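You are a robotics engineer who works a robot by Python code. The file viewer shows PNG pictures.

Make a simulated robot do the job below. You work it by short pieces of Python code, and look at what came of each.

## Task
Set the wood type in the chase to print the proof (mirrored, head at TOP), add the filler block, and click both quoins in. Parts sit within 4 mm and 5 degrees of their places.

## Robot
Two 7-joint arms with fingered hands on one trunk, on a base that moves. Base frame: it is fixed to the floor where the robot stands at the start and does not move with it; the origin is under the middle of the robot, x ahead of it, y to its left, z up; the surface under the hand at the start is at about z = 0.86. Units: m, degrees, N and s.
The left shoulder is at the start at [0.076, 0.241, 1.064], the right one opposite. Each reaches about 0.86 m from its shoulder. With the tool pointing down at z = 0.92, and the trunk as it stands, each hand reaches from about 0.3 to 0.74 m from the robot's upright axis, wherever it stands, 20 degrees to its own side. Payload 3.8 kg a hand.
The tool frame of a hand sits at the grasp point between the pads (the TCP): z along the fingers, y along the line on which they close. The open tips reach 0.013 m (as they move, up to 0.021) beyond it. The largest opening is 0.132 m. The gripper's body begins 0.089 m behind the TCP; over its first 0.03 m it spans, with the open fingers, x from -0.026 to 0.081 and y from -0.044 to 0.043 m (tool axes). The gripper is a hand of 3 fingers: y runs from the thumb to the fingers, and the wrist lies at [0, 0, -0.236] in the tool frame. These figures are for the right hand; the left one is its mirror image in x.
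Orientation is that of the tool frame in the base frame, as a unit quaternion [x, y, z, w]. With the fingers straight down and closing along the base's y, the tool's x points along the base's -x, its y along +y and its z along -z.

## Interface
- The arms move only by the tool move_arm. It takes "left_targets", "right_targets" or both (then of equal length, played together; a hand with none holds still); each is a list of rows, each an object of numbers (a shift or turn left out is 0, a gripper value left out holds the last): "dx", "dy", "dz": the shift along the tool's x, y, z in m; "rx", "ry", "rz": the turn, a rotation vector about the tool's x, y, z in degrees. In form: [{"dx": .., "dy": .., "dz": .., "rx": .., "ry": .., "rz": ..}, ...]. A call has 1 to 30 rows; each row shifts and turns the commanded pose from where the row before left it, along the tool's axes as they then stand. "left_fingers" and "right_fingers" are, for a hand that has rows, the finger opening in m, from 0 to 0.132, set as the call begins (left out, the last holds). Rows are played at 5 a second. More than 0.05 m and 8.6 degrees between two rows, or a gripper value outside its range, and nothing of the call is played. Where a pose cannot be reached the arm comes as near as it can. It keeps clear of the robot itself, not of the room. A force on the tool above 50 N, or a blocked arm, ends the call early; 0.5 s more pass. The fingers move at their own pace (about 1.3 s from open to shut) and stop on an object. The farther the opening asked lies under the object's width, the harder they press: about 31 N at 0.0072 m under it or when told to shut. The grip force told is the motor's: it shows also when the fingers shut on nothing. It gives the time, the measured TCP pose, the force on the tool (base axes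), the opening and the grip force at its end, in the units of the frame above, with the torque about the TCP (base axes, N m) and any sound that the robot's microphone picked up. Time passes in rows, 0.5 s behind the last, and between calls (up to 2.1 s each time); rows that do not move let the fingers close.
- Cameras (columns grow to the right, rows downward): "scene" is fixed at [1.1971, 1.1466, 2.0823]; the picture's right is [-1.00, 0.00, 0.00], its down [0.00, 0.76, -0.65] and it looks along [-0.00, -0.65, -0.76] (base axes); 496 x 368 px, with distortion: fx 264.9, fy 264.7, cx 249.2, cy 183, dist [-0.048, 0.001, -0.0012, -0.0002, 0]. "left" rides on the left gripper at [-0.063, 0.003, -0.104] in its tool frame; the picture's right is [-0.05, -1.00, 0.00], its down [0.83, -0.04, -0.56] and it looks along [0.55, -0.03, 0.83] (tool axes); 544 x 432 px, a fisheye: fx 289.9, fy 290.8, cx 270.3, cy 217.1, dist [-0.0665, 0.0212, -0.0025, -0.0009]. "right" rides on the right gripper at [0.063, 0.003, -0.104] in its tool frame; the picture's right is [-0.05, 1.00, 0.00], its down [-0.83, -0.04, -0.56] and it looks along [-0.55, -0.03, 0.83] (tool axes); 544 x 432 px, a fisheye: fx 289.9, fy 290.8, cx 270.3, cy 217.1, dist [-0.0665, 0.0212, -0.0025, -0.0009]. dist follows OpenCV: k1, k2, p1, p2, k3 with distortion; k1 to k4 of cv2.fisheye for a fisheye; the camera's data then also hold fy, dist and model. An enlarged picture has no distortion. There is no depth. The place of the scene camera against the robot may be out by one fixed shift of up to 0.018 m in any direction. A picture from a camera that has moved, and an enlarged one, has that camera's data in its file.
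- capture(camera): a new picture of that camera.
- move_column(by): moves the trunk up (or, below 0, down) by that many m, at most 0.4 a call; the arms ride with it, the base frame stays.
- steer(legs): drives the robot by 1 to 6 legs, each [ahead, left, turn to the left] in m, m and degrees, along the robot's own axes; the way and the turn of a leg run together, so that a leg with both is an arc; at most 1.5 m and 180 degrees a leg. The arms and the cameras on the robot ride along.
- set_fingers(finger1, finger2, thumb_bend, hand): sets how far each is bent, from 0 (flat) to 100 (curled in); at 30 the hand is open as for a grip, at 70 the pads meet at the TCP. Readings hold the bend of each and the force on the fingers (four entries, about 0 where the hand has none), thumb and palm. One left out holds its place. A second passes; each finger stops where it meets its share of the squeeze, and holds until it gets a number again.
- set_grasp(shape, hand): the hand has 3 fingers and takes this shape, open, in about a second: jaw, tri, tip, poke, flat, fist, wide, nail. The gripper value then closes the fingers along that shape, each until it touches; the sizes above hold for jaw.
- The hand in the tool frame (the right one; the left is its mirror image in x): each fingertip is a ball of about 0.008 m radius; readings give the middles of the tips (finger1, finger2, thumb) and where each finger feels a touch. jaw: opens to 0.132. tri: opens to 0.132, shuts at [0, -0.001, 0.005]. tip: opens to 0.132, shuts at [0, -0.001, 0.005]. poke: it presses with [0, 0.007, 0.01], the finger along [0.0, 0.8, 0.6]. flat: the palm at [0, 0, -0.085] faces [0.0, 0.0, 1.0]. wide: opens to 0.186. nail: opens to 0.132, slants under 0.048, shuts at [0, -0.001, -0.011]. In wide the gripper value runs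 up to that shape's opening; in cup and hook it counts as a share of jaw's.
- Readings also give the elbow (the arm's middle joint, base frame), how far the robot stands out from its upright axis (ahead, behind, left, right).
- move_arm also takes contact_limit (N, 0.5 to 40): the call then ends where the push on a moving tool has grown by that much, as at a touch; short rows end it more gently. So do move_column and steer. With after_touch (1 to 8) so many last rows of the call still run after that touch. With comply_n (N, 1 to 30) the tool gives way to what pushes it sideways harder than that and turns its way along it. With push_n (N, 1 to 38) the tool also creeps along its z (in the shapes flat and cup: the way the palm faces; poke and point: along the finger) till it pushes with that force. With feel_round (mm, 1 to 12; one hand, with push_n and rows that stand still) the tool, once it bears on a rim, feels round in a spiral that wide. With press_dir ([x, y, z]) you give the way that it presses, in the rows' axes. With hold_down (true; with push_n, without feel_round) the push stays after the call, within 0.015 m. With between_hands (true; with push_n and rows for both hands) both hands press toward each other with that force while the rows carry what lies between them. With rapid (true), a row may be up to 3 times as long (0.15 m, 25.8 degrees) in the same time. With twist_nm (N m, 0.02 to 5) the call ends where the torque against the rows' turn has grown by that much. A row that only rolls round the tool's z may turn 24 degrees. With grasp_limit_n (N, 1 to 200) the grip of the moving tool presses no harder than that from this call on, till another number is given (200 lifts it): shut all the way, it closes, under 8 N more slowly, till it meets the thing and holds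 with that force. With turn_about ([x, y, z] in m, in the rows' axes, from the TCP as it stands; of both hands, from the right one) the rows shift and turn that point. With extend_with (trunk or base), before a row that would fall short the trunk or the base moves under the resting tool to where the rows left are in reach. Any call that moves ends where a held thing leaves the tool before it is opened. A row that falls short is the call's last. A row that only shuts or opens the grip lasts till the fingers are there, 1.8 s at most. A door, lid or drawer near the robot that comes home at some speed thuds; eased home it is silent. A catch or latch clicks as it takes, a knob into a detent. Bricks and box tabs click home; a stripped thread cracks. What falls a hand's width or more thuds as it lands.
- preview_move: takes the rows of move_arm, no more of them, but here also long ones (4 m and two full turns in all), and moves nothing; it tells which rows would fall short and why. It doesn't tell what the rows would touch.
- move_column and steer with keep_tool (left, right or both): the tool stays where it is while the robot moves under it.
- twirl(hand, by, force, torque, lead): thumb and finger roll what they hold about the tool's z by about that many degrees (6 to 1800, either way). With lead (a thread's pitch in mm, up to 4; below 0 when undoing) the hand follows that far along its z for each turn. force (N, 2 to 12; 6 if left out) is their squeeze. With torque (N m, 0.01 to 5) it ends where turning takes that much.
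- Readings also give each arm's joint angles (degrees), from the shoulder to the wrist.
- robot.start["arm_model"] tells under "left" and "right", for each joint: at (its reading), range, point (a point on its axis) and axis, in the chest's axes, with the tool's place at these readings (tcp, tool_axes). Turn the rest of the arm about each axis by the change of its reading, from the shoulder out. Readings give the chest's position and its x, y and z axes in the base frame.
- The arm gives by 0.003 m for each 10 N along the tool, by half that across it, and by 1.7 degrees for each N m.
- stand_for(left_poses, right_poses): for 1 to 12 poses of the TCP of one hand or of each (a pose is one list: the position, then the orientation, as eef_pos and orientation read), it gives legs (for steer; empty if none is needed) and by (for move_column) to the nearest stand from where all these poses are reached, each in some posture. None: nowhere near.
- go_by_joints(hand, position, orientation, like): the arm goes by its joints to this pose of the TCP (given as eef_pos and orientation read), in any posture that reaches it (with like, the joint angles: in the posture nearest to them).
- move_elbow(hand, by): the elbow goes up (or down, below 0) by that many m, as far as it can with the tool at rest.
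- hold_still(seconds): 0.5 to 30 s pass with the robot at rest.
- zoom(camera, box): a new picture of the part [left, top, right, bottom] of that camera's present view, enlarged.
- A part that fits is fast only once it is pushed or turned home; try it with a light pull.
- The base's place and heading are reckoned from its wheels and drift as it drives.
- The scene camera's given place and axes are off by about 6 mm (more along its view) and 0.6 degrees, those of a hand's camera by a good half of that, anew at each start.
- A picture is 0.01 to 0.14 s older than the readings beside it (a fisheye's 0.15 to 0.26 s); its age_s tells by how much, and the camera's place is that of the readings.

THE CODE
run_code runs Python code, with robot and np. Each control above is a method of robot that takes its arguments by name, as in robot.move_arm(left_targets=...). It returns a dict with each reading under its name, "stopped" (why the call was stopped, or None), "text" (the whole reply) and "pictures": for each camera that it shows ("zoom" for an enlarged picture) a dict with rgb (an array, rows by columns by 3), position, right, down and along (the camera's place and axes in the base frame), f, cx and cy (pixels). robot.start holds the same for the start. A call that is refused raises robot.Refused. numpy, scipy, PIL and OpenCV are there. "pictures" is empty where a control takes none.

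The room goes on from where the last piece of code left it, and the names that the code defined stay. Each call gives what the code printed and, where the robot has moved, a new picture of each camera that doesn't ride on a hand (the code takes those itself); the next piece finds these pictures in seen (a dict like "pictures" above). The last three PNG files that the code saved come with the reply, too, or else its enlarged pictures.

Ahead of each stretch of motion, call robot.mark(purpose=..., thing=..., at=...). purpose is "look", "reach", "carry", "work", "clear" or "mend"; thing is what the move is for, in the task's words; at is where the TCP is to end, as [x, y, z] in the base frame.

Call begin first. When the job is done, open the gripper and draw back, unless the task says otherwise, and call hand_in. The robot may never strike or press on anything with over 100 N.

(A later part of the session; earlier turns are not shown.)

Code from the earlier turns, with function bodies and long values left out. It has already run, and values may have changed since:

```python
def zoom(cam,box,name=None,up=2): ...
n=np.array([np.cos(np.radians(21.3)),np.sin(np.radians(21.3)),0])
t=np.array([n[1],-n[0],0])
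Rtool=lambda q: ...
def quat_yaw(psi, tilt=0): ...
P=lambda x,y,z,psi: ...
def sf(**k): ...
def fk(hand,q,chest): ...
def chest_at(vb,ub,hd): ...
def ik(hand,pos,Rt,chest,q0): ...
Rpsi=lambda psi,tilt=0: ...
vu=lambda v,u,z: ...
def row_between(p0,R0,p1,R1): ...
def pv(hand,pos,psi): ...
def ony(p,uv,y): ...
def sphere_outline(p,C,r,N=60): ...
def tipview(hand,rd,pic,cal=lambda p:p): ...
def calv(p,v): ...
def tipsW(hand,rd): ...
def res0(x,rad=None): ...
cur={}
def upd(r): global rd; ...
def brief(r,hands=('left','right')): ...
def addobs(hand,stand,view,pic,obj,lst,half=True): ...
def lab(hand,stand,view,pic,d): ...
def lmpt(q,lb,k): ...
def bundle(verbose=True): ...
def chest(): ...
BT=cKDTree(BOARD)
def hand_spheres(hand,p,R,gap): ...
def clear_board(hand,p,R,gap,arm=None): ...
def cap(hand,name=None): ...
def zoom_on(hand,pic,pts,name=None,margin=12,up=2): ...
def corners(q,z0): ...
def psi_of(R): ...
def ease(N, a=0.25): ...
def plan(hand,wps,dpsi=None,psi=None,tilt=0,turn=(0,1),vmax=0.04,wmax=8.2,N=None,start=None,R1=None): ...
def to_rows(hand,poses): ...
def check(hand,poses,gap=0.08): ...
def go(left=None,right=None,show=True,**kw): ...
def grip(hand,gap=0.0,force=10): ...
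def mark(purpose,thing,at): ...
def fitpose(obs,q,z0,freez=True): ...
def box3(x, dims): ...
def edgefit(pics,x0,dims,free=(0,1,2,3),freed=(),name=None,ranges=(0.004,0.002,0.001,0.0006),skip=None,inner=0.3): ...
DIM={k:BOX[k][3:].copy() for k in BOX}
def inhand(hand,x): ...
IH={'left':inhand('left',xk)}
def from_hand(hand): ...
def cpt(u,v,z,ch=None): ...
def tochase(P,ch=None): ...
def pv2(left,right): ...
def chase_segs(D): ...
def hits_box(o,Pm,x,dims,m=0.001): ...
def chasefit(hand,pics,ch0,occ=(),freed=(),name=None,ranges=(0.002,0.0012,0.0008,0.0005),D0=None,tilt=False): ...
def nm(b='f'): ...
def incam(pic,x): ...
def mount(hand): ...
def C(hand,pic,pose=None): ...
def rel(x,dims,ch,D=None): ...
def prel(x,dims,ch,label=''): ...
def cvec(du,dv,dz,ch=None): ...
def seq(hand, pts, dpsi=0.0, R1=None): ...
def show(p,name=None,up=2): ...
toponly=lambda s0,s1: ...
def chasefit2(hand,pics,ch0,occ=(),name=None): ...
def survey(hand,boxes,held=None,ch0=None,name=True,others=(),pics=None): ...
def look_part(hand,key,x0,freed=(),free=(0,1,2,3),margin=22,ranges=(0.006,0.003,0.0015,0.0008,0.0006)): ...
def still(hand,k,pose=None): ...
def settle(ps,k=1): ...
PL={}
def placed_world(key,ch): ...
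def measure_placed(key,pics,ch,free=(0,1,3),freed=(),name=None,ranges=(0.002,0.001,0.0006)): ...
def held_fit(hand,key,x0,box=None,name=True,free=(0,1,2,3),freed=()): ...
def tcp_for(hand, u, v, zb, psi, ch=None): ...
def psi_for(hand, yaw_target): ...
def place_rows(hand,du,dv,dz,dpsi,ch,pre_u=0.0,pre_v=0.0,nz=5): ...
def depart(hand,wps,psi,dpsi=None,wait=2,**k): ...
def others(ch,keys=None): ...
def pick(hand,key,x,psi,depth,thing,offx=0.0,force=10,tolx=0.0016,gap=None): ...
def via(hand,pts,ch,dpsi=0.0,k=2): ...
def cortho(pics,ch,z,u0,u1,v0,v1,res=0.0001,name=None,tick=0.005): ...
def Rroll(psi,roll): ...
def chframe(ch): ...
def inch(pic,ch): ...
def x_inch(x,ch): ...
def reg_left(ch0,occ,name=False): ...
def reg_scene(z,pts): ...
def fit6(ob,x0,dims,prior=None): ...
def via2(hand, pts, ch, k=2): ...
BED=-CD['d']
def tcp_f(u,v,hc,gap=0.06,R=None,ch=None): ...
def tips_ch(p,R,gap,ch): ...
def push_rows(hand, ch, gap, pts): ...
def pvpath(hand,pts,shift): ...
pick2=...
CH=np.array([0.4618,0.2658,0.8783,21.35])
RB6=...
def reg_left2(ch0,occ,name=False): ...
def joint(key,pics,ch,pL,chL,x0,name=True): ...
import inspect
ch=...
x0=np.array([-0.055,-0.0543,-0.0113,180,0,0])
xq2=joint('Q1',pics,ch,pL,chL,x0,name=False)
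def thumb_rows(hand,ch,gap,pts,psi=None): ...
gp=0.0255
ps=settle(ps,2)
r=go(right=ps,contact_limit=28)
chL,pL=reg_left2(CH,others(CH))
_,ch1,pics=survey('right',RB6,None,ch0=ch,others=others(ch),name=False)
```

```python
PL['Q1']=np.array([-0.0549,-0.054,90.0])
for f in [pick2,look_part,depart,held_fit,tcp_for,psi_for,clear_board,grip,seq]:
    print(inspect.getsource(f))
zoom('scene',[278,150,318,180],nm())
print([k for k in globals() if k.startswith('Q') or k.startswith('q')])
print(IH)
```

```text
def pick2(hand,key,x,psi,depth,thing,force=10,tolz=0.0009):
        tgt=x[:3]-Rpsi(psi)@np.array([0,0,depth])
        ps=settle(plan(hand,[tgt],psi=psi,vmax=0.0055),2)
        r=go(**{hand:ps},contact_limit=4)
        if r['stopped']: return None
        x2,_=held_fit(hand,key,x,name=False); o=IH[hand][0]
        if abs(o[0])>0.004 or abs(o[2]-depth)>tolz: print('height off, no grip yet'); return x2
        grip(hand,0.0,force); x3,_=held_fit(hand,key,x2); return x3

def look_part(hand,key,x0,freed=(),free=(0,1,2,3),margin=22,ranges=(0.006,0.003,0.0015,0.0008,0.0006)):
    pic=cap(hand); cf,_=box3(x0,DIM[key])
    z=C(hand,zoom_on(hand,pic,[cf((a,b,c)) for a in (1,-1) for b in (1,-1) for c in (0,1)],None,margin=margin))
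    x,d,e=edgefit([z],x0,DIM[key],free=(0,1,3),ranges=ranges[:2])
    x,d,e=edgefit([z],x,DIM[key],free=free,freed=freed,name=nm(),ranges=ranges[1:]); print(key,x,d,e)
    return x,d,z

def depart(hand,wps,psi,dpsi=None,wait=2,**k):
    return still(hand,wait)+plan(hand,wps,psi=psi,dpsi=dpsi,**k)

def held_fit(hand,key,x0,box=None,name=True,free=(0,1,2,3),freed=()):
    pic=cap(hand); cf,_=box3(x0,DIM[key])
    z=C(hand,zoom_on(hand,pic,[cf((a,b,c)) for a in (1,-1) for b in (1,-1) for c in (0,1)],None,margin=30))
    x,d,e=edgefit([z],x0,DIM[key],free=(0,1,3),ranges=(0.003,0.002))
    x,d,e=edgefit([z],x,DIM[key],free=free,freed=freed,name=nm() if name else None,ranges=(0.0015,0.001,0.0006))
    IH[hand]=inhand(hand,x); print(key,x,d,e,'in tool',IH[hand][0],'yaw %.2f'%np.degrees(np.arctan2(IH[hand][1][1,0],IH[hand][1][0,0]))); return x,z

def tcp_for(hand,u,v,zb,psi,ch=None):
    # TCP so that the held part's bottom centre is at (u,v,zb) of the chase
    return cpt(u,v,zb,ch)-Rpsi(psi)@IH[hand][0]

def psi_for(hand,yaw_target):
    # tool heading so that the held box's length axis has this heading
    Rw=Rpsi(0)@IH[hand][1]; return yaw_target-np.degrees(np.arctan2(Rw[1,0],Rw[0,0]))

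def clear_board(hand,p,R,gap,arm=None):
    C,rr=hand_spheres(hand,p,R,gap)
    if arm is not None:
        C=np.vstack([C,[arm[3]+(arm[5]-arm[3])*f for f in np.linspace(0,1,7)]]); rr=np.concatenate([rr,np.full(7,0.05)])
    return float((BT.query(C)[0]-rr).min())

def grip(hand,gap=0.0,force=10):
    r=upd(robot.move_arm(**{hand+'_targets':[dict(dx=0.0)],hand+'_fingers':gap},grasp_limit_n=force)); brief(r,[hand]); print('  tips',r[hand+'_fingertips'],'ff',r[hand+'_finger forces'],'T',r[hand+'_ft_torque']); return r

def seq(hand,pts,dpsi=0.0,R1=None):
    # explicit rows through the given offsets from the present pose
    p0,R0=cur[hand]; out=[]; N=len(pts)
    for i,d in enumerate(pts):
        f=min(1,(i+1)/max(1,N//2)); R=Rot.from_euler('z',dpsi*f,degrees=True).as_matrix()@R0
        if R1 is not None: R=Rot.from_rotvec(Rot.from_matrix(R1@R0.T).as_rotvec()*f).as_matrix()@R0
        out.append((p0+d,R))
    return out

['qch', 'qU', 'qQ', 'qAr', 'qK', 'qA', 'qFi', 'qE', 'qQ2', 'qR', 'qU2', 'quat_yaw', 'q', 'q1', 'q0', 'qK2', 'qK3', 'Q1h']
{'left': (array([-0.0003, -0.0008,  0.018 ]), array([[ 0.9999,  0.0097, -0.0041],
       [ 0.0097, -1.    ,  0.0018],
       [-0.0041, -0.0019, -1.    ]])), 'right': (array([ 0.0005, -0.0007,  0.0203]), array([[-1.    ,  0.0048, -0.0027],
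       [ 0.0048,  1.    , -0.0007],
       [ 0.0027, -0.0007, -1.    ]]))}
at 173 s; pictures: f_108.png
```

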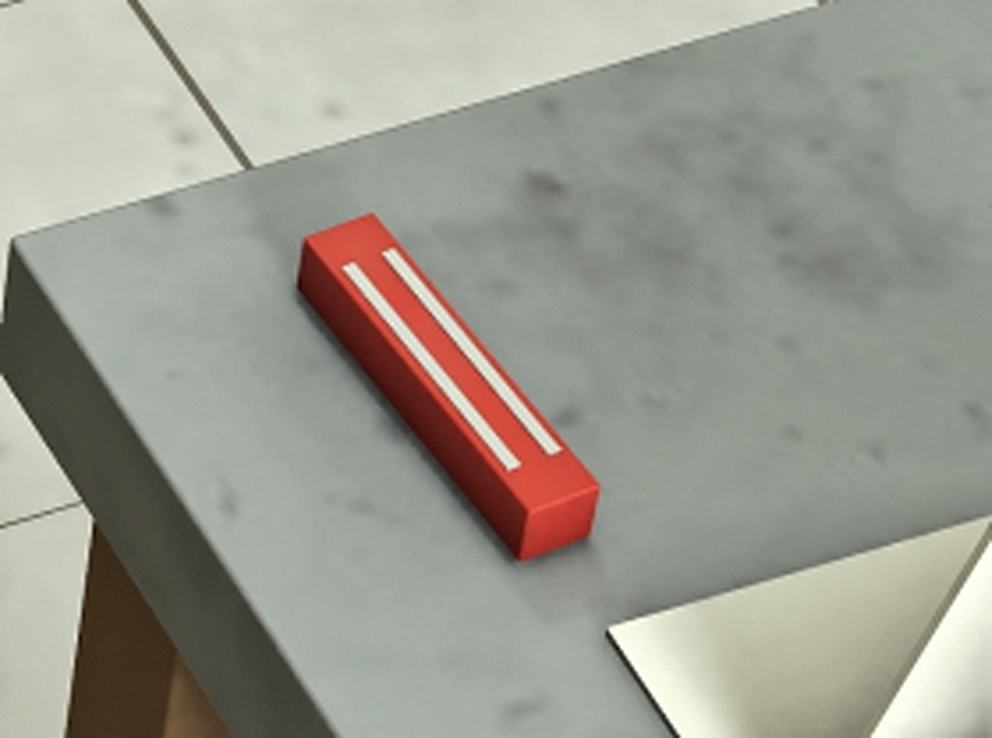

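```python
print(BT.data.min(0),BT.data.max(0))
bv=np.c_[BT.data[:,:2]@n[:2],BT.data[:,:2]@t[:2],BT.data[:,2]]; print('board v,u,z',bv.min(0),bv.max(0))
print(n,t,vu(0.833,0.339,0.9))
print(rd['right_eef_pos'],cur['right'][0])
Q2h=np.array([0.899,-0.013,0.905])
p0=cur['right'][0]
ps=plan('right',[p0+[0,0,0.05],vu(0.47,0.10,0.97),vu(0.56,0.345,0.97),vu(0.78,0.345,0.96),Q2h+[0,0,0.02],Q2h],psi=205.2,vmax=0.042)
ps=settle(ps,2)
check('right',ps,0.038)
for p,R in ps: print(np.round([p[:2]@n[:2],p[:2]@t[:2],p[2]],3),round(clear_board('right',p,R,0.038),3))
print(robot.preview_move(right_targets=to_rows('right',ps))['text'])
tg=np.array([0.899,-0.013,0.883])
print(robot.stand_for(right_poses=[list(tg)+list(quat_yaw(205.2,0))])['text'])
```

```text
[ 0.5518 -0.0043  0.865 ] [0.8325 0.4259 1.112 ]
board v,u,z [ 0.65  -0.148  0.865] [0.793 0.258 1.112]
[0.9317 0.3633 0.    ] [ 0.3633 -0.9317  0.    ] [ 0.8992 -0.0133  0.9   ]
[0.3716, 0.2913, 0.8965] [0.3716 0.2913 0.8965]
right 24 rows; max step 0.041, turn 0.2; board clearance 0.043; ik err 0.0; q end [ 111.   56.  -68.   46.   89.  -97. -168.] | every row is in reach
[ 0.452 -0.136  0.902] 0.164
[ 0.452 -0.133  0.926] 0.169
[ 0.455 -0.1    0.945] 0.172
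[ 0.458 -0.06   0.953] 0.173
[ 0.461 -0.019  0.958] 0.172
[0.465 0.022 0.962] 0.17
[0.471 0.063 0.965] 0.166
[0.48  0.104 0.967] 0.16
[0.49  0.144 0.969] 0.152
[0.502 0.184 0.97 ] 0.143
[0.515 0.223 0.97 ] 0.131
[0.532 0.261 0.97 ] 0.116
[0.556 0.295 0.969] 0.102
[0.587 0.322 0.968] 0.091
[0.624 0.339 0.967] 0.082
[0.665 0.345 0.965] 0.077
[0.707 0.345 0.963] 0.063
[0.748 0.344 0.959] 0.051
[0.788 0.343 0.95 ] 0.043
[0.822 0.34  0.931] 0.045
[0.833 0.339 0.911] 0.046
[0.833 0.339 0.905] 0.045
[0.833 0.339 0.905] 0.045
[0.833 0.339 0.905] 0.045
every row is in reach
right fingertips at the last pose, as now bent (base frame): [[0.884, -0.036, 0.893], [0.875, -0.014, 0.893], [0.917, -0.007, 0.895]]
legs: [[0.0, -0.075, 0.0], [0.0, 0.0, 30.0]]
by: 0.0
at 173 s; pictures: scene
```

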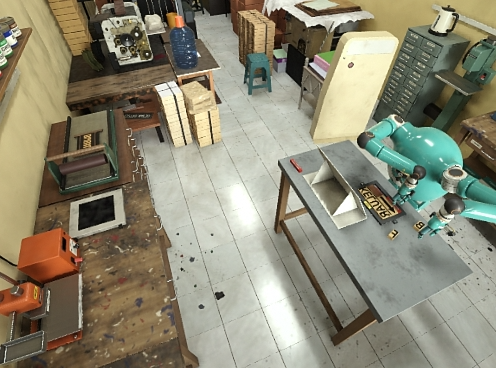

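```python
print(robot.start['arm_model']['right'])
t0=robot.preview_move(right_targets=[dict(dx=0.0)])['text']; print(t0)
for dz in (0.905,0.883):
  for ex in (0,0.01,0.02,0.03):
    pe=vu(0.833+ex,0.339,dz)
    ps2=plan('right',[p0+[0,0,0.05],vu(0.47,0.10,0.97),vu(0.56,0.345,0.97),vu(0.78,0.345,0.96),pe+[0,0,0.03],pe],psi=205.2,vmax=0.042)
    print(dz,ex); check('right',ps2,0.038)
```

```text
{'at': [116.7, 29.81, -51.77, 93.9, 94.04, -112.81, 0.63], 'range': [[-66.0, 170.0], [-23.0, 147.0], [-147.0, 147.0], [2.0, 144.0], [-164.0, 164.0], [-115.0, 115.0], [-172.0, 172.0]], 'point': [[0.02, -0.1739, 0.0], [0.0382, -0.2342, 0.0282], [0.1225, -0.2418, 0.075], [0.3156, -0.2325, 0.1952], [0.3236, -0.1453, 0.2428], [0.2864, 0.0413, 0.3119], [0.3112, 0.0413, 0.2628]], 'axis': [[0.0, -0.9553, 0.2955], [0.4493, -0.264, -0.8535], [0.8718, -0.0792, 0.4835], [-0.4738, -0.3875, 0.7908], [-0.1837, 0.9217, 0.3416], [0.8925, 0.0108, 0.4508], [0.4509, 0.0001, -0.8926]], 'slides': [False, False, False, False, False, False, False], 'tcp': [0.393, 0.0413, 0.1009], 'tool_axes': [[-0.8926, 0.0003, -0.4509], [0.0002, 1.0, 0.0002], [0.4509, 0.0001, -0.8926]]}
every row is in reach
right fingertips at the last pose, as now bent (base frame): [[0.356, 0.271, 0.887], [0.348, 0.294, 0.887], [0.391, 0.297, 0.889]]
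0.905 0
right 22 rows; max step 0.041, turn 0.2; board clearance 0.043; ik err 0.0; q end [ 111.   55.  -68.   46.   89.  -97. -168.] | every row is in reach
0.905 0.01
right 23 rows; max step 0.041, turn 0.2; board clearance 0.040; ik err 3.0; q end [ 113.   54.  -71.   42.   90.  -96. -170.] | every row is in reach
0.905 0.02
right 23 rows; max step 0.041, turn 0.2; board clearance 0.037; ik err 9.9; q end [ 113.   53.  -71.   41.   90.  -95. -170.] | right hand would fall short: row 21 (row 21: joint 7 at its end (1 is at the shoulder); short by 0.008 m and 0.0 degrees; another posture of the arm reaches the last pose; with extend_with the robot looks for a place from which the rows are in reach)
0.905 0.03
right 23 rows; max step 0.041, turn 0.2; board clearance 0.034; ik err 16.8; q end [ 114.   52.  -72.   39.   90.  -94. -170.] | right hand would fall short: row 21, 22 (row 21: joint 7 at its end (1 is at the shoulder); short by 0.018 m and 0.0 degrees; another posture of the arm reaches the last pose; with extend_with the robot looks for a place from which the rows are in reach)
0.883 0
right 23 rows; max step 0.041, turn 0.2; board clearance 0.041; ik err 0.0; q end [ 109.   55.  -68.   47.   89.  -95. -168.] | every row is in reach
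0.883 0.01
right 23 rows; max step 0.041, turn 0.2; board clearance 0.037; ik err 1.8; q end [ 111.   53.  -71.   42.   90.  -94. -170.] | every row is in reach
0.883 0.02
right 23 rows; max step 0.041, turn 0.2; board clearance 0.034; ik err 8.5; q end [ 111.   52.  -72.   41.   90.  -93. -170.] | right hand would fall short: row 21, 22 (row 21: joint 7 at its end (1 is at the shoulder); short by 0.005 m and 0.0 degrees; another posture of the arm reaches the last pose; with extend_with the robot looks for a place from which the rows are in reach)
0.883 0.03
right 23 rows; max step 0.041, turn 0.2; board clearance 0.031; ik err 15.4; q end [ 112.   52.  -72.   39.   90.  -92. -170.] | right hand would fall short: row 21, 22 (row 21: joint 7 at its end (1 is at the shoulder); short by 0.016 m and 0.0 degrees; another posture of the arm reaches the last pose; with extend_with the robot looks for a place from which the rows are in reach)
at 173 s; pictures: scene
```

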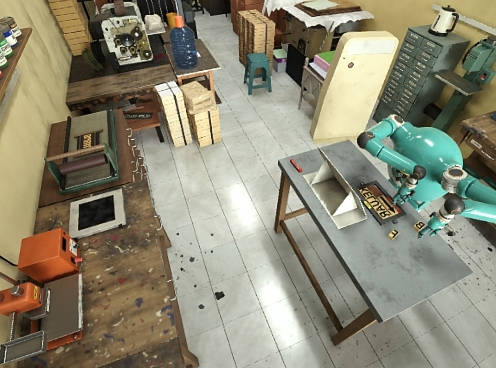

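```python
import re, json
def pv_tips(hand,row):
    tx=robot.preview_move(**{hand+'_targets':[row]})['text']
    m=re.search(hand+r' fingertips at the last pose.*?: (\[\[.*?\]\])',tx)
    return np.array(json.loads(m.group(1))) if m else None
def cmd_pose(hand):
    T={}
    for k in ('dx','dy'):
        for s in (1,-1):
            T[k,s]=pv_tips(hand,{k:s*1.0})
    if any(v is None for v in T.values()): print('no tips',T); return None
    ex=(T['dx',1]-T['dx',-1]).mean(0)/2; ey=(T['dy',1]-T['dy',-1]).mean(0)/2
    U,_,Vt=np.linalg.svd(np.c_[ex,ey,np.cross(ex,ey)]); R=U@Vt
    c=np.mean([v.mean(0) for v in T.values()],axis=0)
    return c-R@np.array(rd[hand+'_fingertips']).mean(0),R
cp=cmd_pose('right'); print(cp, psi_of(cp[1]) if cp else None)
```

```text
(array([0.3716, 0.2897, 0.8921]), array([[ 0.353 , -0.9356,  0.003 ],
       [-0.9356, -0.353 ,  0.0033],
       [-0.002 , -0.004 , -1.    ]])) -159.33187226036148
at 173 s; pictures: scene
```

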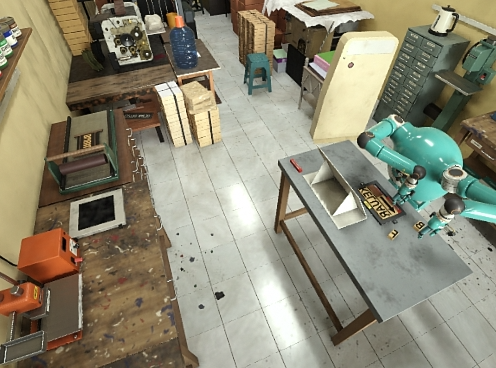

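```python
cur['right']=cp; p0=cp[0]
Q2h=np.array([0.899,-0.013,0.912])
ps=plan('right',[p0+[0,0,0.055],vu(0.47,0.10,0.97),vu(0.56,0.35,0.97),vu(0.78,0.35,0.96),Q2h+[0,0,0.02],Q2h],psi=205.2,vmax=0.042)
ps=settle(ps,2)
check('right',ps,0.038)
print(robot.preview_move(right_targets=to_rows('right',ps))['text'])
mark('reach','second quoin',Q2h)
r=go(right=ps)
pr=cap('right',nm())
x,d,zp=look_part('right','Q2',np.array([0.899,-0.013,0.8642,-64.75,0,0]),free=(0,1,3),margin=14)
```

```text
right 24 rows; max step 0.041, turn 0.2; board clearance 0.044; ik err 0.0; q end [ 112.   55.  -67.   46.   89.  -98. -168.] | every row is in reach
every row is in reach
right fingertips at the last pose, as now bent (base frame): [[0.885, -0.033, 0.907], [0.876, -0.011, 0.907], [0.918, -0.004, 0.909]]
t 178.3 stopped: None
  right [ 0.899  -0.0148  0.9135] vu [0.8322 0.3404] psi 205.07 zaxis [ 0.0051 -0.0032] F [-0.1, -0.4, 0.4] gap 0.0247 grip 0.1 q [110.1, 54.9, -64.5, 45.7, 86.0, -98.8, -168.4]
  > right joints allow a turn about the tool's z of: [340.0, 0.0]
Q2 [  0.8992  -0.0147   0.8642 -64.5724   0.       0.    ] [0.1083 0.0212 0.0181] (108, 0.091)
at 178 s; pictures: scene, f_109.png, f_110.png
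```

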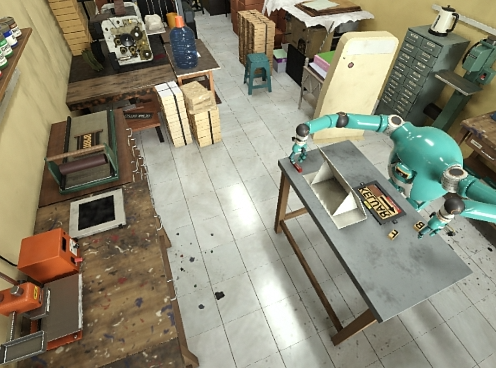

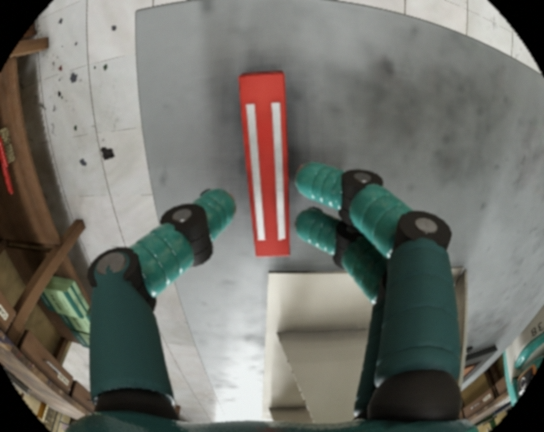

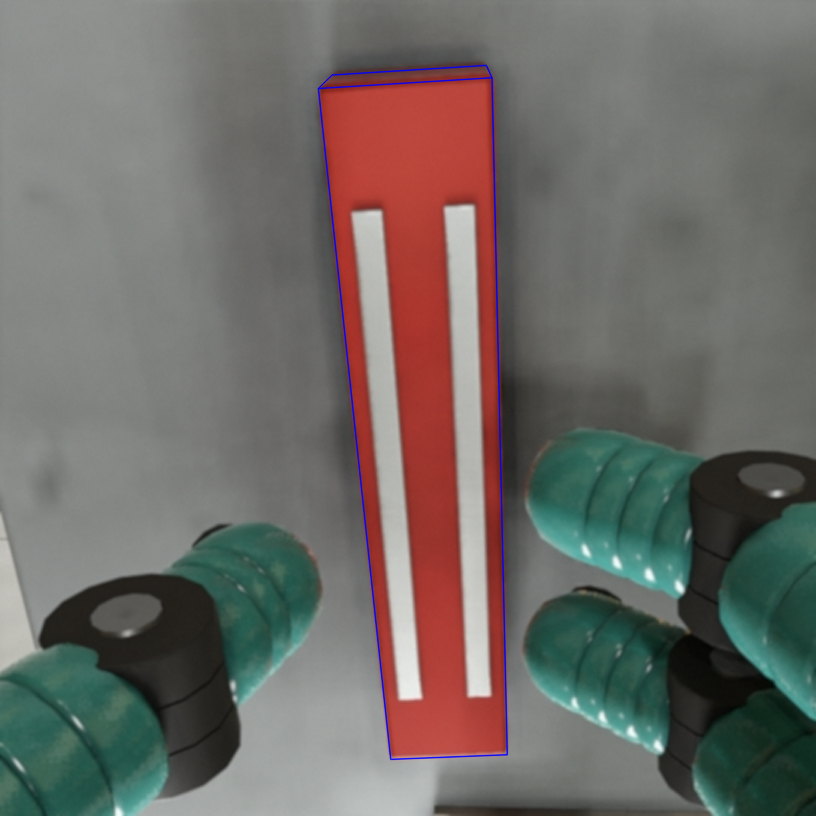

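```python
x1,d,e=edgefit([zp],x,DIM['Q2'],free=(0,1,2,3),ranges=(0.0015,0.0008,0.0006)); print(x1,e)
cp=cmd_pose('right'); print(cp[0],psi_of(cp[1]),cp[1][:,2],cur['right'][0],cur['right'][1][:,2])
```

```text
[  0.8991  -0.0146   0.8639 -64.5789   0.       0.    ] (108, 0.079)
[ 0.8992 -0.013   0.9122] -154.78870266473984 [ 0.0007 -0.0008 -1.    ] [ 0.899  -0.0148  0.9135] [ 0.0051 -0.0032 -1.    ]
at 178 s; pictures: scene
```

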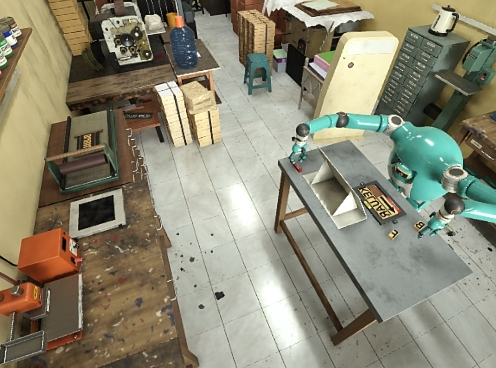

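```python
psi=205.3; depth=0.0198
tgt=x1[:3]-Rpsi(psi)@np.array([0,0,depth])
mark('reach','second quoin',tgt)
ps=settle(plan('right',[tgt],psi=psi,vmax=0.0075),2)
check('right',ps,0.038)
r=go(right=ps,right_fingers=0.038,contact_limit=4)
if not r['stopped']:
    x2,_=held_fit('right','Q2',x1,name=True); o=IH['right'][0]
    if abs(o[0])>0.004 or abs(o[1])>0.003 or abs(o[2]-depth)>0.0011: print('height off, no grip yet')
    else:
        grip('right',0.0,10); x3,_=held_fit('right','Q2',x2)
```

```text
right 9 rows; max step 0.007, turn 0.1; board clearance 0.041; ik err 0.0; q end [ 107.   54.  -65.   46.   86.  -96. -168.] | every row is in reach
t 180.8 stopped: None
  right [ 0.8984 -0.0133  0.8829] vu [0.8322 0.3387] psi 205.16 zaxis [-0.0051  0.0032] F [0.4, -0.5, -0.9] gap 0.0371 grip 0.0 q [106.8, 54.4, -63.8, 46.3, 85.8, -96.1, -168.2]
  > right joints allow a turn about the tool's z of: [340.0, 0.0]
Q2 [  0.8987  -0.015    0.864  -64.5244   0.       0.    ] [0.1083 0.0212 0.0181] (108, 0.068) in tool [0.0017 0.0004 0.0189] yaw -0.31
t 182.1 stopped: None
  right [ 0.8985 -0.0134  0.8829] vu [0.8323 0.3389] psi 205.16 zaxis [-0.0051  0.0032] F [-0.8, -1.1, -0.2] gap 0.0168 grip 9.6 q [106.8, 54.4, -63.8, 46.3, 85.8, -96.1, -168.3]
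  > right joints allow a turn about the tool's z of: [340.0, 0.0]
  tips [[0.0121, 0.0177, 0.0047], [-0.0124, 0.0181, 0.0062], [0.0009, -0.0158, 0.0035]] ff [3.5, 3.9, 0.0, 0.1, 7.6, 0.1] T [0.01, 0.01, -0.01]
Q2 [  0.8991  -0.0149   0.8637 -64.4488   0.       0.    ] [0.1083 0.0212 0.0181] (92, 0.071) in tool [0.0017 0.0001 0.0192] yaw -0.39
at 182 s; pictures: scene, f_111.png, f_112.png
```

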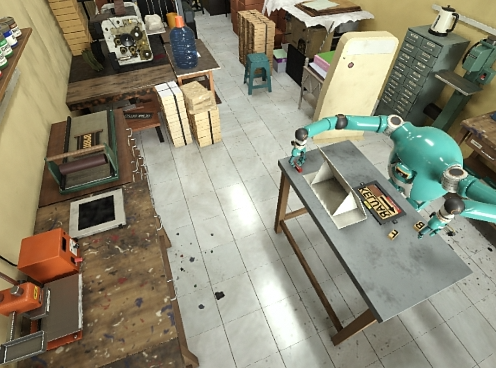

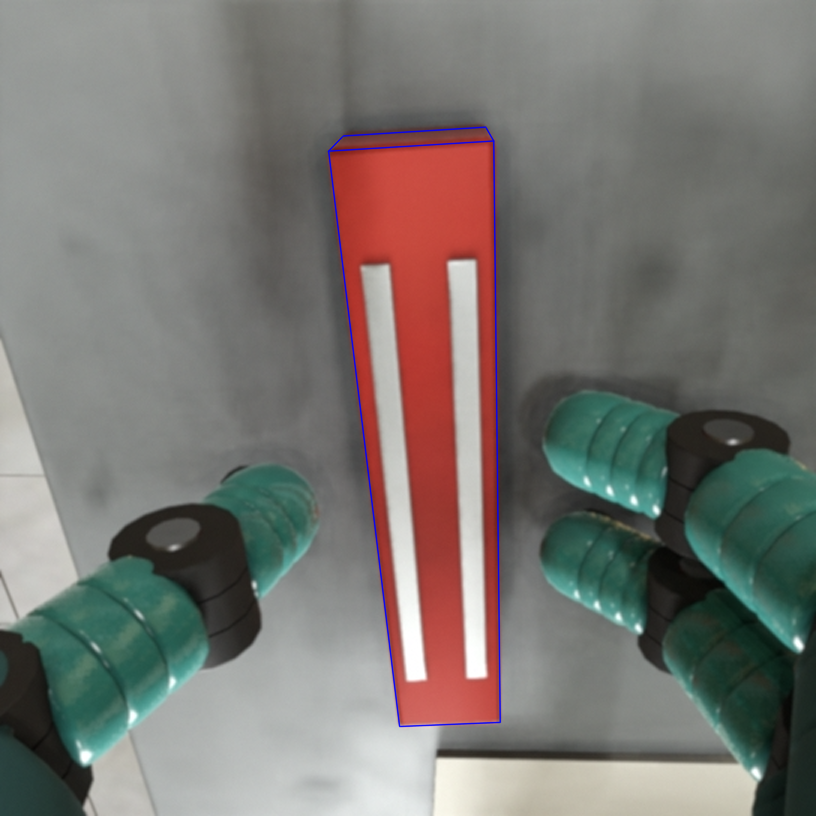

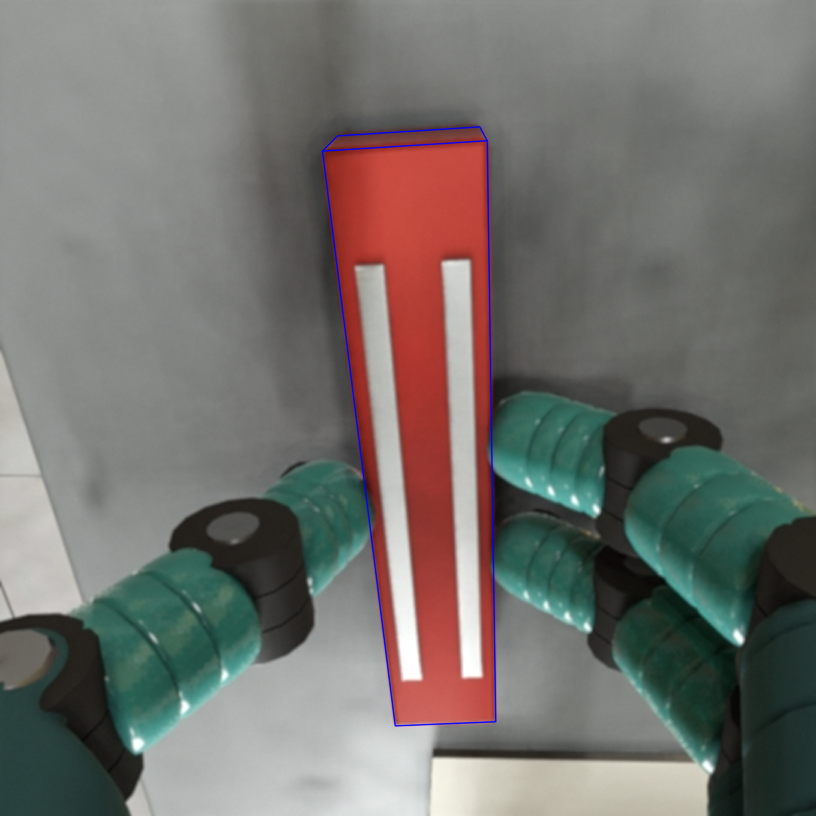

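```python
cp=cmd_pose('right'); meas=cur['right']; print(cp[0]-meas[0])
psi=psi_for('right',CH[3]+90)%360
if abs(psi-201)>90: psi=(psi+180)%360
tgt=tcp_for('right',0.0548,-0.0536,0.012,psi,CH); print(psi,tgt)
cur['right']=cp; p0=cp[0]
ps=still('right',1)+plan('right',[p0+[0,0,0.04],vu(0.78,0.355,0.945),vu(0.53,0.355,0.95),tgt+cvec(0.04,0,0.035,CH),tgt+[0,0,0.012],tgt],psi=psi,vmax=0.036)
ps=settle(ps,2)
check('right',ps,0.02)
cl=[]
for p,R in ps:
    pts=[p+R@(IH['right'][0]+np.array([a*0.054,b*0.011,-c*0.018])) for a in (1,-1) for b in (1,-1) for c in (0,1)]
    cl.append(BT.query(np.array(pts))[0].min())
print('quoin clearance to board',np.round(cl,3))
print(np.round([tochase(p,CH) for p,R in ps[-9:]],3)); print(np.round([p[2] for p,R in ps[:6]],4))
ps_c=ps
```

```text
[ 0.0003  0.0004 -0.0007]
200.9623776057199 [0.4313 0.1968 0.9095]
right 25 rows; max step 0.036, turn 0.2; board clearance 0.040; ik err 0.0; q end [121.  33. -70. 119. 100. -92. -66.] | every row is in reach
quoin clearance to board [0.14  0.137 0.125 0.096 0.07  0.05  0.045 0.046 0.06  0.079 0.098 0.118 0.132 0.143 0.148 0.153 0.158 0.163 0.168 0.172 0.172 0.168 0.167 0.167 0.167]
[[ 0.208 -0.034  0.068]
 [ 0.173 -0.04   0.066]
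 [ 0.138 -0.045  0.065]
 [ 0.103 -0.05   0.061]
 [ 0.07  -0.054  0.053]
 [ 0.053 -0.054  0.037]
 [ 0.053 -0.054  0.031]
 [ 0.053 -0.054  0.031]
 [ 0.053 -0.054  0.031]]
[0.8822 0.8881 0.9115 0.9337 0.941  0.9443]
at 182 s; pictures: scene
```

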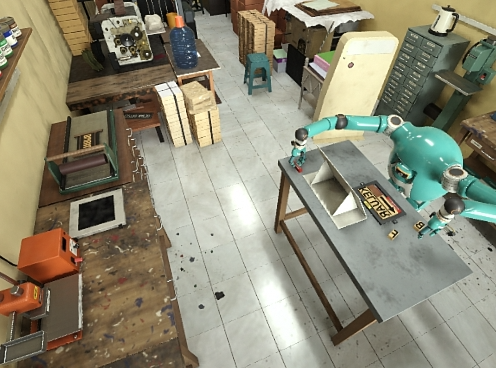

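```python
mark('carry','second quoin to the right slot of the chase',tgt)
r=go(right=ps_c[1:])
pr=cap('right',nm())
print(r['right_finger forces'],r['right_fingertips'])
xh,_=held_fit('right','Q2',from_hand('right'),name=False)
x,ch,pics=survey('right',RB6,'Q2',ch0=ch,others=others(ch))
zoom('scene',[358,178,418,223],nm())
```

```text
t 187.1 stopped: None
  right [0.4315 0.197  0.9095] vu [ 0.4736 -0.0268] psi 201.19 zaxis [0.0028 0.0005] F [0.0, 0.4, -1.9] gap 0.0172 grip 10.2 q [120.7, 32.3, -69.3, 119.7, 99.1, -92.5, -65.5]
  > right joints allow a turn about the tool's z of: [260.0, -100.0]
[4.2, 5.4, 0.0, 0.0, 9.6, 0.1] [[0.0121, 0.0177, 0.0047], [-0.0122, 0.0183, 0.0049], [0.0009, -0.0158, 0.0035]]
Q2 [  0.4318   0.1955   0.8912 -68.9573   0.3415  -0.3224] [0.1083 0.0212 0.0181] (86, 0.061) in tool [0.0015 0.0003 0.0183] yaw 0.15
held [  0.4317   0.1956   0.8912 -68.9425   0.3415  -0.3224] (59, 0.055) shift mm [-0.08  0.05  0.02]
chase [ 0.4628  0.2651  0.88   21.4038 -0.0027 -0.0014] {1: (47, 0.5), 4: (43, -0.0), 5: (42, -0.01), 6: (51, 0.01), 13: (3, -0.07), 14: (13, -0.23)}
Q2 u0=-0.8 u1=107.6 v0=-65.2 v1=-43.4 z=11.2 yaw=-0.3
at 187 s; pictures: scene, f_113.png, f_114.png, f_115.png
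```

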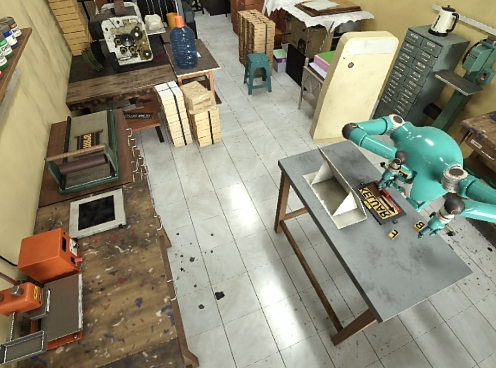

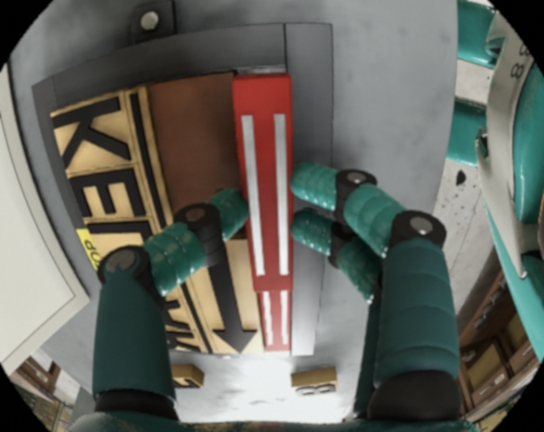

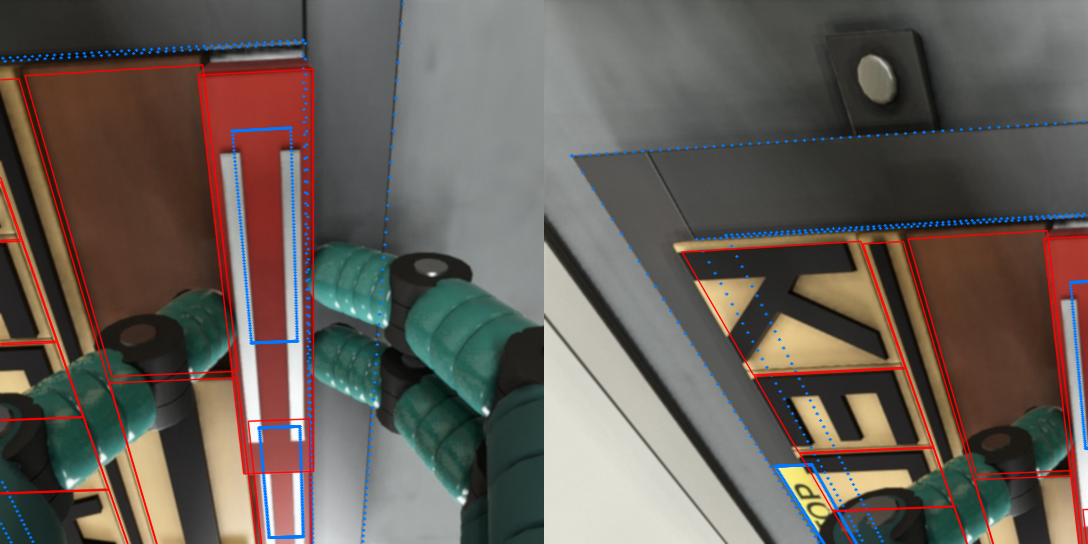

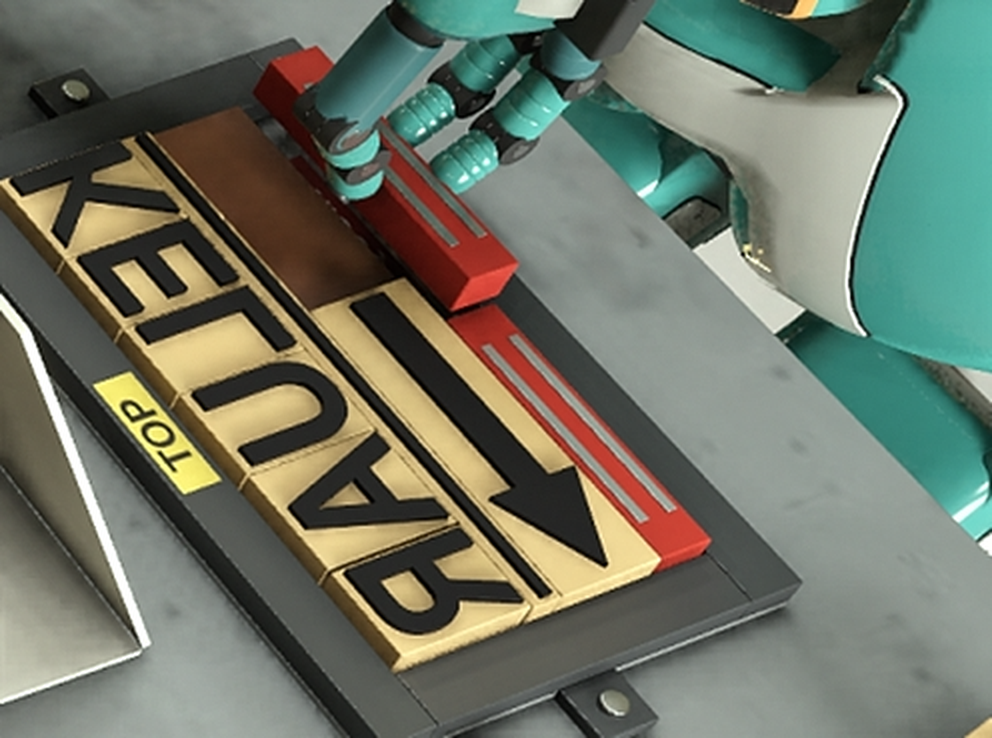

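```python
plx=cap('left',None)
chL,pL=reg_left2(CH,others(CH))
zl=C('left',zoom_on('left',plx,[cpt(u,v,z,CH) for u in (-0.02,0.115) for v in (-0.075,-0.035) for z in (0,0.035)],nm(),margin=4))
zr=C('right',zoom('right',[200,50,330,130],nm()))
```

```text
left chase [ 0.4628  0.2685  0.8772 21.4717  0.0004  0.0022] {3: (90, 0.05), 4: (123, 0.0), 5: (4, 0.12), 6: (140, 0.01), 8: (1, -0.42), 13: (8, 0.04), 14: (32, -0.07), 15: (8, -0.04), 17: (7, -0.12)}
at 187 s; pictures: f_116.png, f_117.png
```

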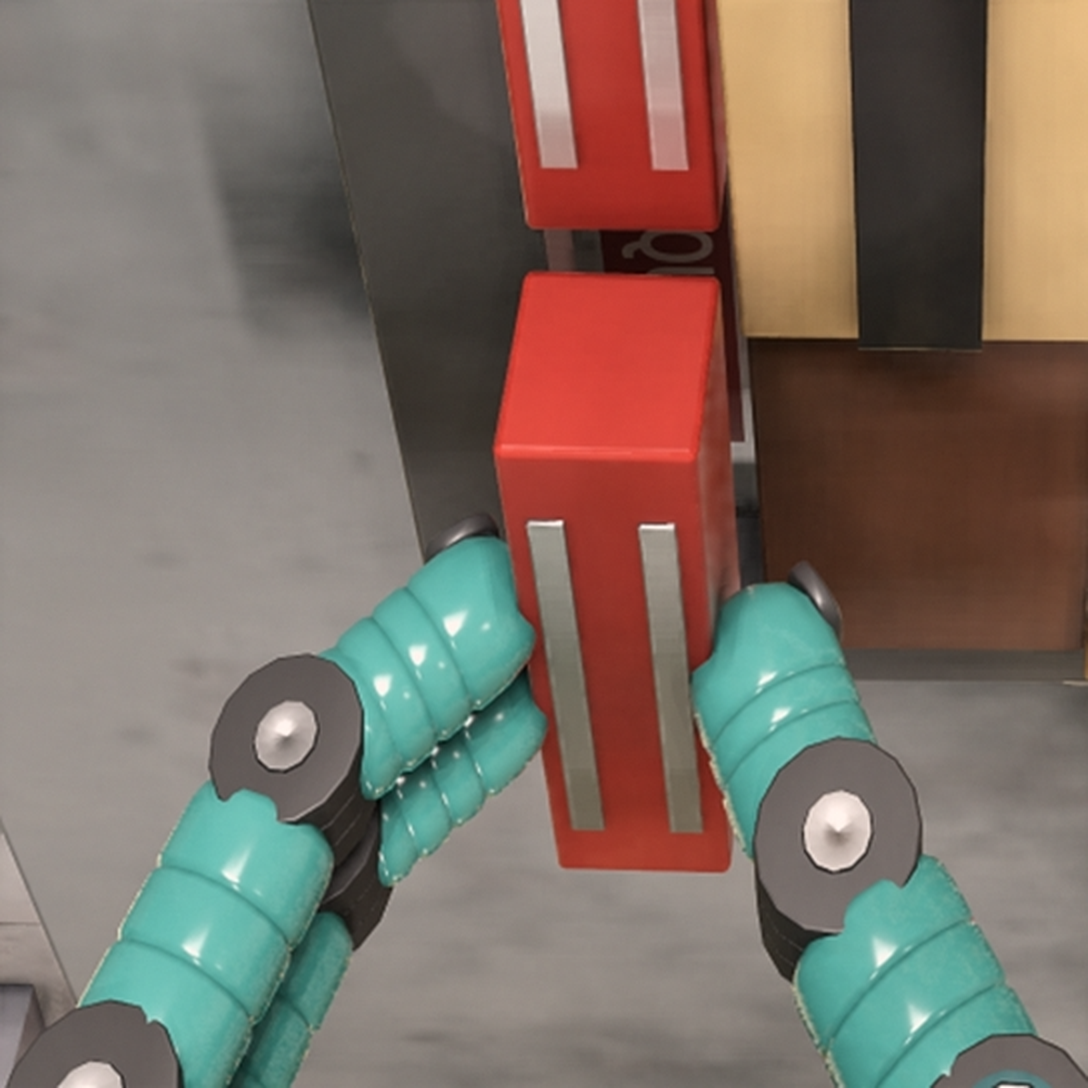

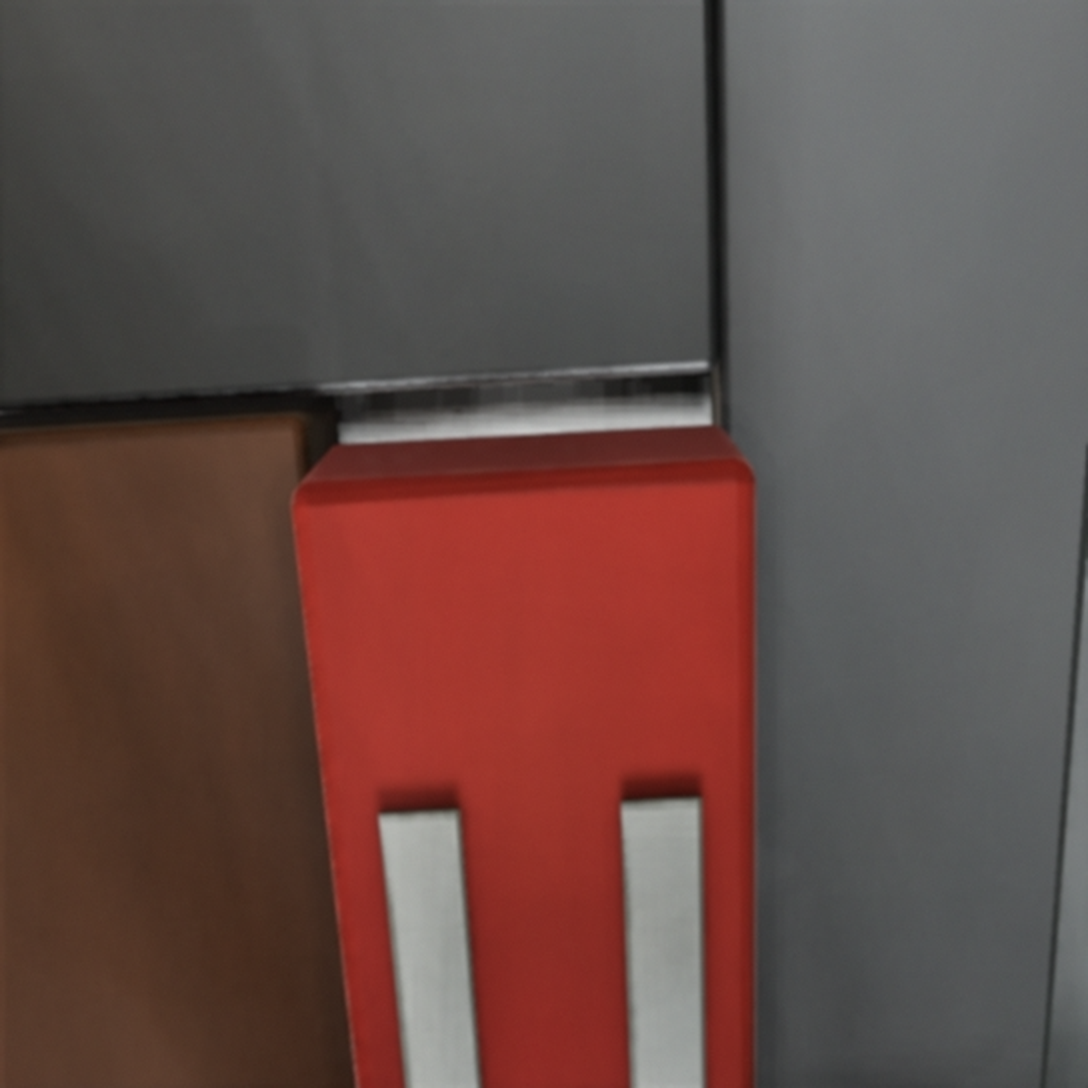

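```python
for c_ in (ch, np.array([0.4622,0.2660,0.8785,21.4,0,0])):
    xj,d,e=edgefit([inch(pics[0],c_),inch(zl,chL)],x_inch(from_hand('right'),c_),DIM['Q2'],free=(0,1,2,3,4,5),ranges=(0.002,0.0012,0.0007,0.0005))
    cf,_=box3(xj,DIM['Q2']); print(xj,e)
    for s in (1,-1): print('  ',np.round(cf((s,-1,0))*1000,1),np.round(cf((s,1,0))*1000,1))
# left camera alone, orientation from the hand
xl,d,e=edgefit([inch(zl,chL)],x_inch(from_hand('right'),chL),DIM['Q2'],free=(0,1,2,3,4),ranges=(0.003,0.002,0.0012,0.0007,0.0005),name=nm())
cf,_=box3(xl,DIM['Q2']); print(xl,e)
for s in (1,-1): print('  ',np.round(cf((s,-1,0))*1000,1),np.round(cf((s,1,0))*1000,1))
print(x_inch(from_hand('right'),CH), x_inch(from_hand('right'),ch), x_inch(from_hand('right'),chL))
```

```text
[ 0.0536 -0.054   0.0118 -0.3998  1.5558 -0.2421] (172, 0.093)
   [107.7 -64.9  11.8] [107.9 -43.7  12.3]
   [ -0.6 -64.2  11.3] [ -0.4 -43.   11.9]
[ 0.0545 -0.054   0.0115 -0.2912  0.6729 -0.2979] (172, 0.064)
   [108.6 -64.9  11.7] [108.7 -43.7  11.9]
   [  0.3 -64.3  11.1] [  0.4 -43.1  11.4]
[ 0.0545 -0.054   0.0115 -0.2831  0.869  -0.3029] (85, 0.025)
   [108.6 -64.9  11.7] [108.7 -43.7  12. ]
   [  0.3 -64.4  11.1] [  0.4 -43.2  11.4]
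[ 0.0545 -0.0535  0.0129 -0.3093  0.3415 -0.3224] [ 0.0534 -0.0543  0.0112 -0.3636  0.425  -0.4789] [ 0.0565 -0.0556  0.0141 -0.4303  0.2157 -0.3029]
at 187 s; pictures: f_118.png
```

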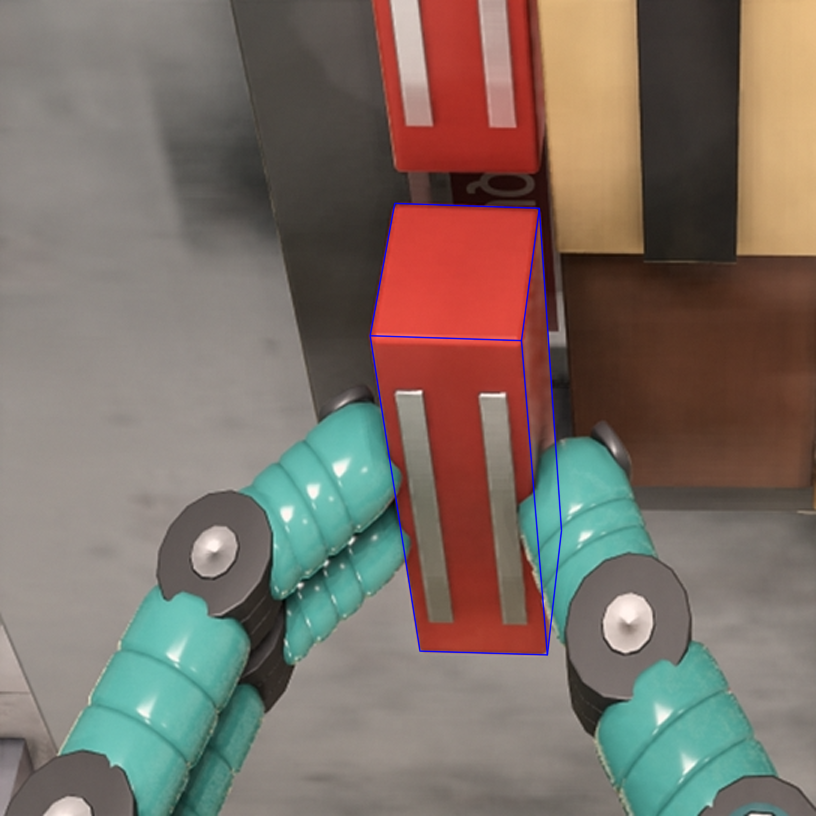

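```python
def bp(pic,px,z,ch,up=2):
    q=inch(pic,ch); u=(px[0]+0.5)/up-0.5; v=(px[1]+0.5)/up-0.5
    d=q['along']+q['right']*(u-q['cx'])/q['f']+q['down']*(v-q['cy'])/q['f']
    return (q['position']+d*(z-q['position'][2])/d[2])*1000
print(zr['rgb'].shape, inch(zr,ch)['position'], inch(zl,chL)['position'])
for c_ in (ch, np.array([0.4622,0.2660,0.8785,21.4,0,0])):
    zq=x_inch(from_hand('right'),c_)[2]
    print('rim edge',bp(zr,(690,372),0,c_),bp(zr,(350,391),0,c_),'bed edge',bp(zr,(690,396),BED,c_),'quoin bottom',bp(zr,(690,429),zq,c_),bp(zr,(350,444),zq,c_))
    print(' near wall',bp(zr,(716,385),0,c_),'quoin near/far bottom',bp(zr,(724,428),zq,c_),bp(zr,(336,446),zq,c_),'filler top corner',bp(zr,(306,420),0.0053,c_))
for zq in (0.0105,0.0115,0.0125):
    print(zq,'Q1 end',bp(zl,(620,230),0.0068,chL),'Q2 end',bp(zl,(620,273),zq,chL))
```

```text
(544, 544, 3) [ 0.1178 -0.0589  0.135 ] [-0.3452 -0.0081  0.1822]
rim edge [109.6015 -63.7674   0.    ] [109.6695 -44.2469   0.    ] bed edge [107.6223 -64.139  -11.3077] quoin bottom [107.6585 -63.3006  11.2023] [107.8957 -45.1783  11.2023]
 near wall [108.8789 -65.2392   0.    ] quoin near/far bottom [107.6115 -65.1044  11.2023] [107.8409 -44.4211  11.2023] filler top corner [108.72   -42.2177   5.3   ]
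rim edge [110.5823 -63.5936   0.    ] [110.6515 -43.884    0.    ] bed edge [108.5601 -63.9816 -11.3077] quoin bottom [108.7656 -63.0563  12.6713] [109.0036 -44.9569  12.6713]
 near wall [109.8525 -65.0801   0.    ] quoin near/far bottom [108.7186 -64.8583  12.6713] [108.9489 -44.2008  12.6713] filler top corner [109.7037 -41.8212   5.3   ]
0.0105 Q1 end [ -0.2477 -54.6442   6.8   ] Q2 end [  1.6513 -54.2042  10.5   ]
0.0115 Q1 end [ -0.2477 -54.6442   6.8   ] Q2 end [ -0.3686 -53.9356  11.5   ]
0.0125 Q1 end [ -0.2477 -54.6442   6.8   ] Q2 end [ -2.3885 -53.667   12.5   ]
at 187 s; pictures: none, as the robot has not moved
```

```python
ps=via2('right',[(0.6,0.4,-0.8,0,0,0.15),(1.1,0.6,-2.8,0,0,0.3),(1.2,0.6,-5.2,0.2,0,0.3),(1.3,0.6,-7.3,0.9,0,0.3),(1.5,0.6,-9.0,1.7,0,0.3),(1.65,0.6,-10.2,2.3,0,0.3),(1.7,0.6,-10.8,2.5,0,0.3)],ch)
mark('carry','second quoin into the right slot of the chase',ps[-1][0])
r=go(right=ps,contact_limit=3)
print(r['right_finger forces'],r['right_fingertips'],r['right_mean force'] if 'right_mean force' in r else '',r['right_ft_torque'])
plx=cap('left',None)
chL,pL=reg_left2(CH,others(CH))
zl=C('left',zoom_on('left',plx,[cpt(u,v,z,CH) for u in (-0.02,0.115) for v in (-0.075,-0.035) for z in (0,0.03)],nm(),margin=4))
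zr=C('right',zoom('right',[200,50,330,130],nm()))
xl,d,e=edgefit([inch(zl,chL)],x_inch(from_hand('right'),CH),DIM['Q2'],free=(0,1,2,3,4,5),ranges=(0.002,0.0012,0.0007,0.0005))
cf,_=box3(xl,DIM['Q2']); print(xl,e)
for s in (1,-1): print('  ',np.round(cf((s,-1,0))*1000,1),np.round(cf((s,1,0))*1000,1))
zoom('scene',[368,178,408,208],nm())
```

```text
t 189.1 stopped: None
  right [0.4327 0.1949 0.8985] vu [ 0.4739 -0.0244] psi 201.19 zaxis [-0.0134  0.0406] F [-0.2, 0.3, -1.5] gap 0.0172 grip 10.0 q [118.5, 34.0, -69.3, 122.0, 96.6, -90.3, -65.5]
  > right joints allow a turn about the tool's z of: [240.0, -100.0]
[4.2, 5.4, 0.0, 0.1, 9.6, 0.0] [[0.0121, 0.0177, 0.0047], [-0.0122, 0.0183, 0.0049], [0.0009, -0.0158, 0.0035]] [0.02, 0.0, -0.75] [0.02, 0.03, -0.02]
left chase [ 0.4628  0.2684  0.8771 21.4615 -0.0006  0.0034] {3: (90, 0.04), 4: (108, -0.0), 5: (3, 0.11), 6: (143, 0.01), 8: (1, 0.27), 13: (8, 0.04), 14: (32, -0.07), 15: (8, -0.03), 17: (4, -0.37)}
[ 0.0547 -0.0537  0.0029 -0.318   0.5378  2.6739] (75, 0.045)
   [108.8 -64.6   0.2] [108.9 -43.4   0.4]
   [  0.6 -64.    5.3] [  0.7 -42.8   5.5]
at 189 s; pictures: scene, f_119.png, f_120.png, f_121.png
```

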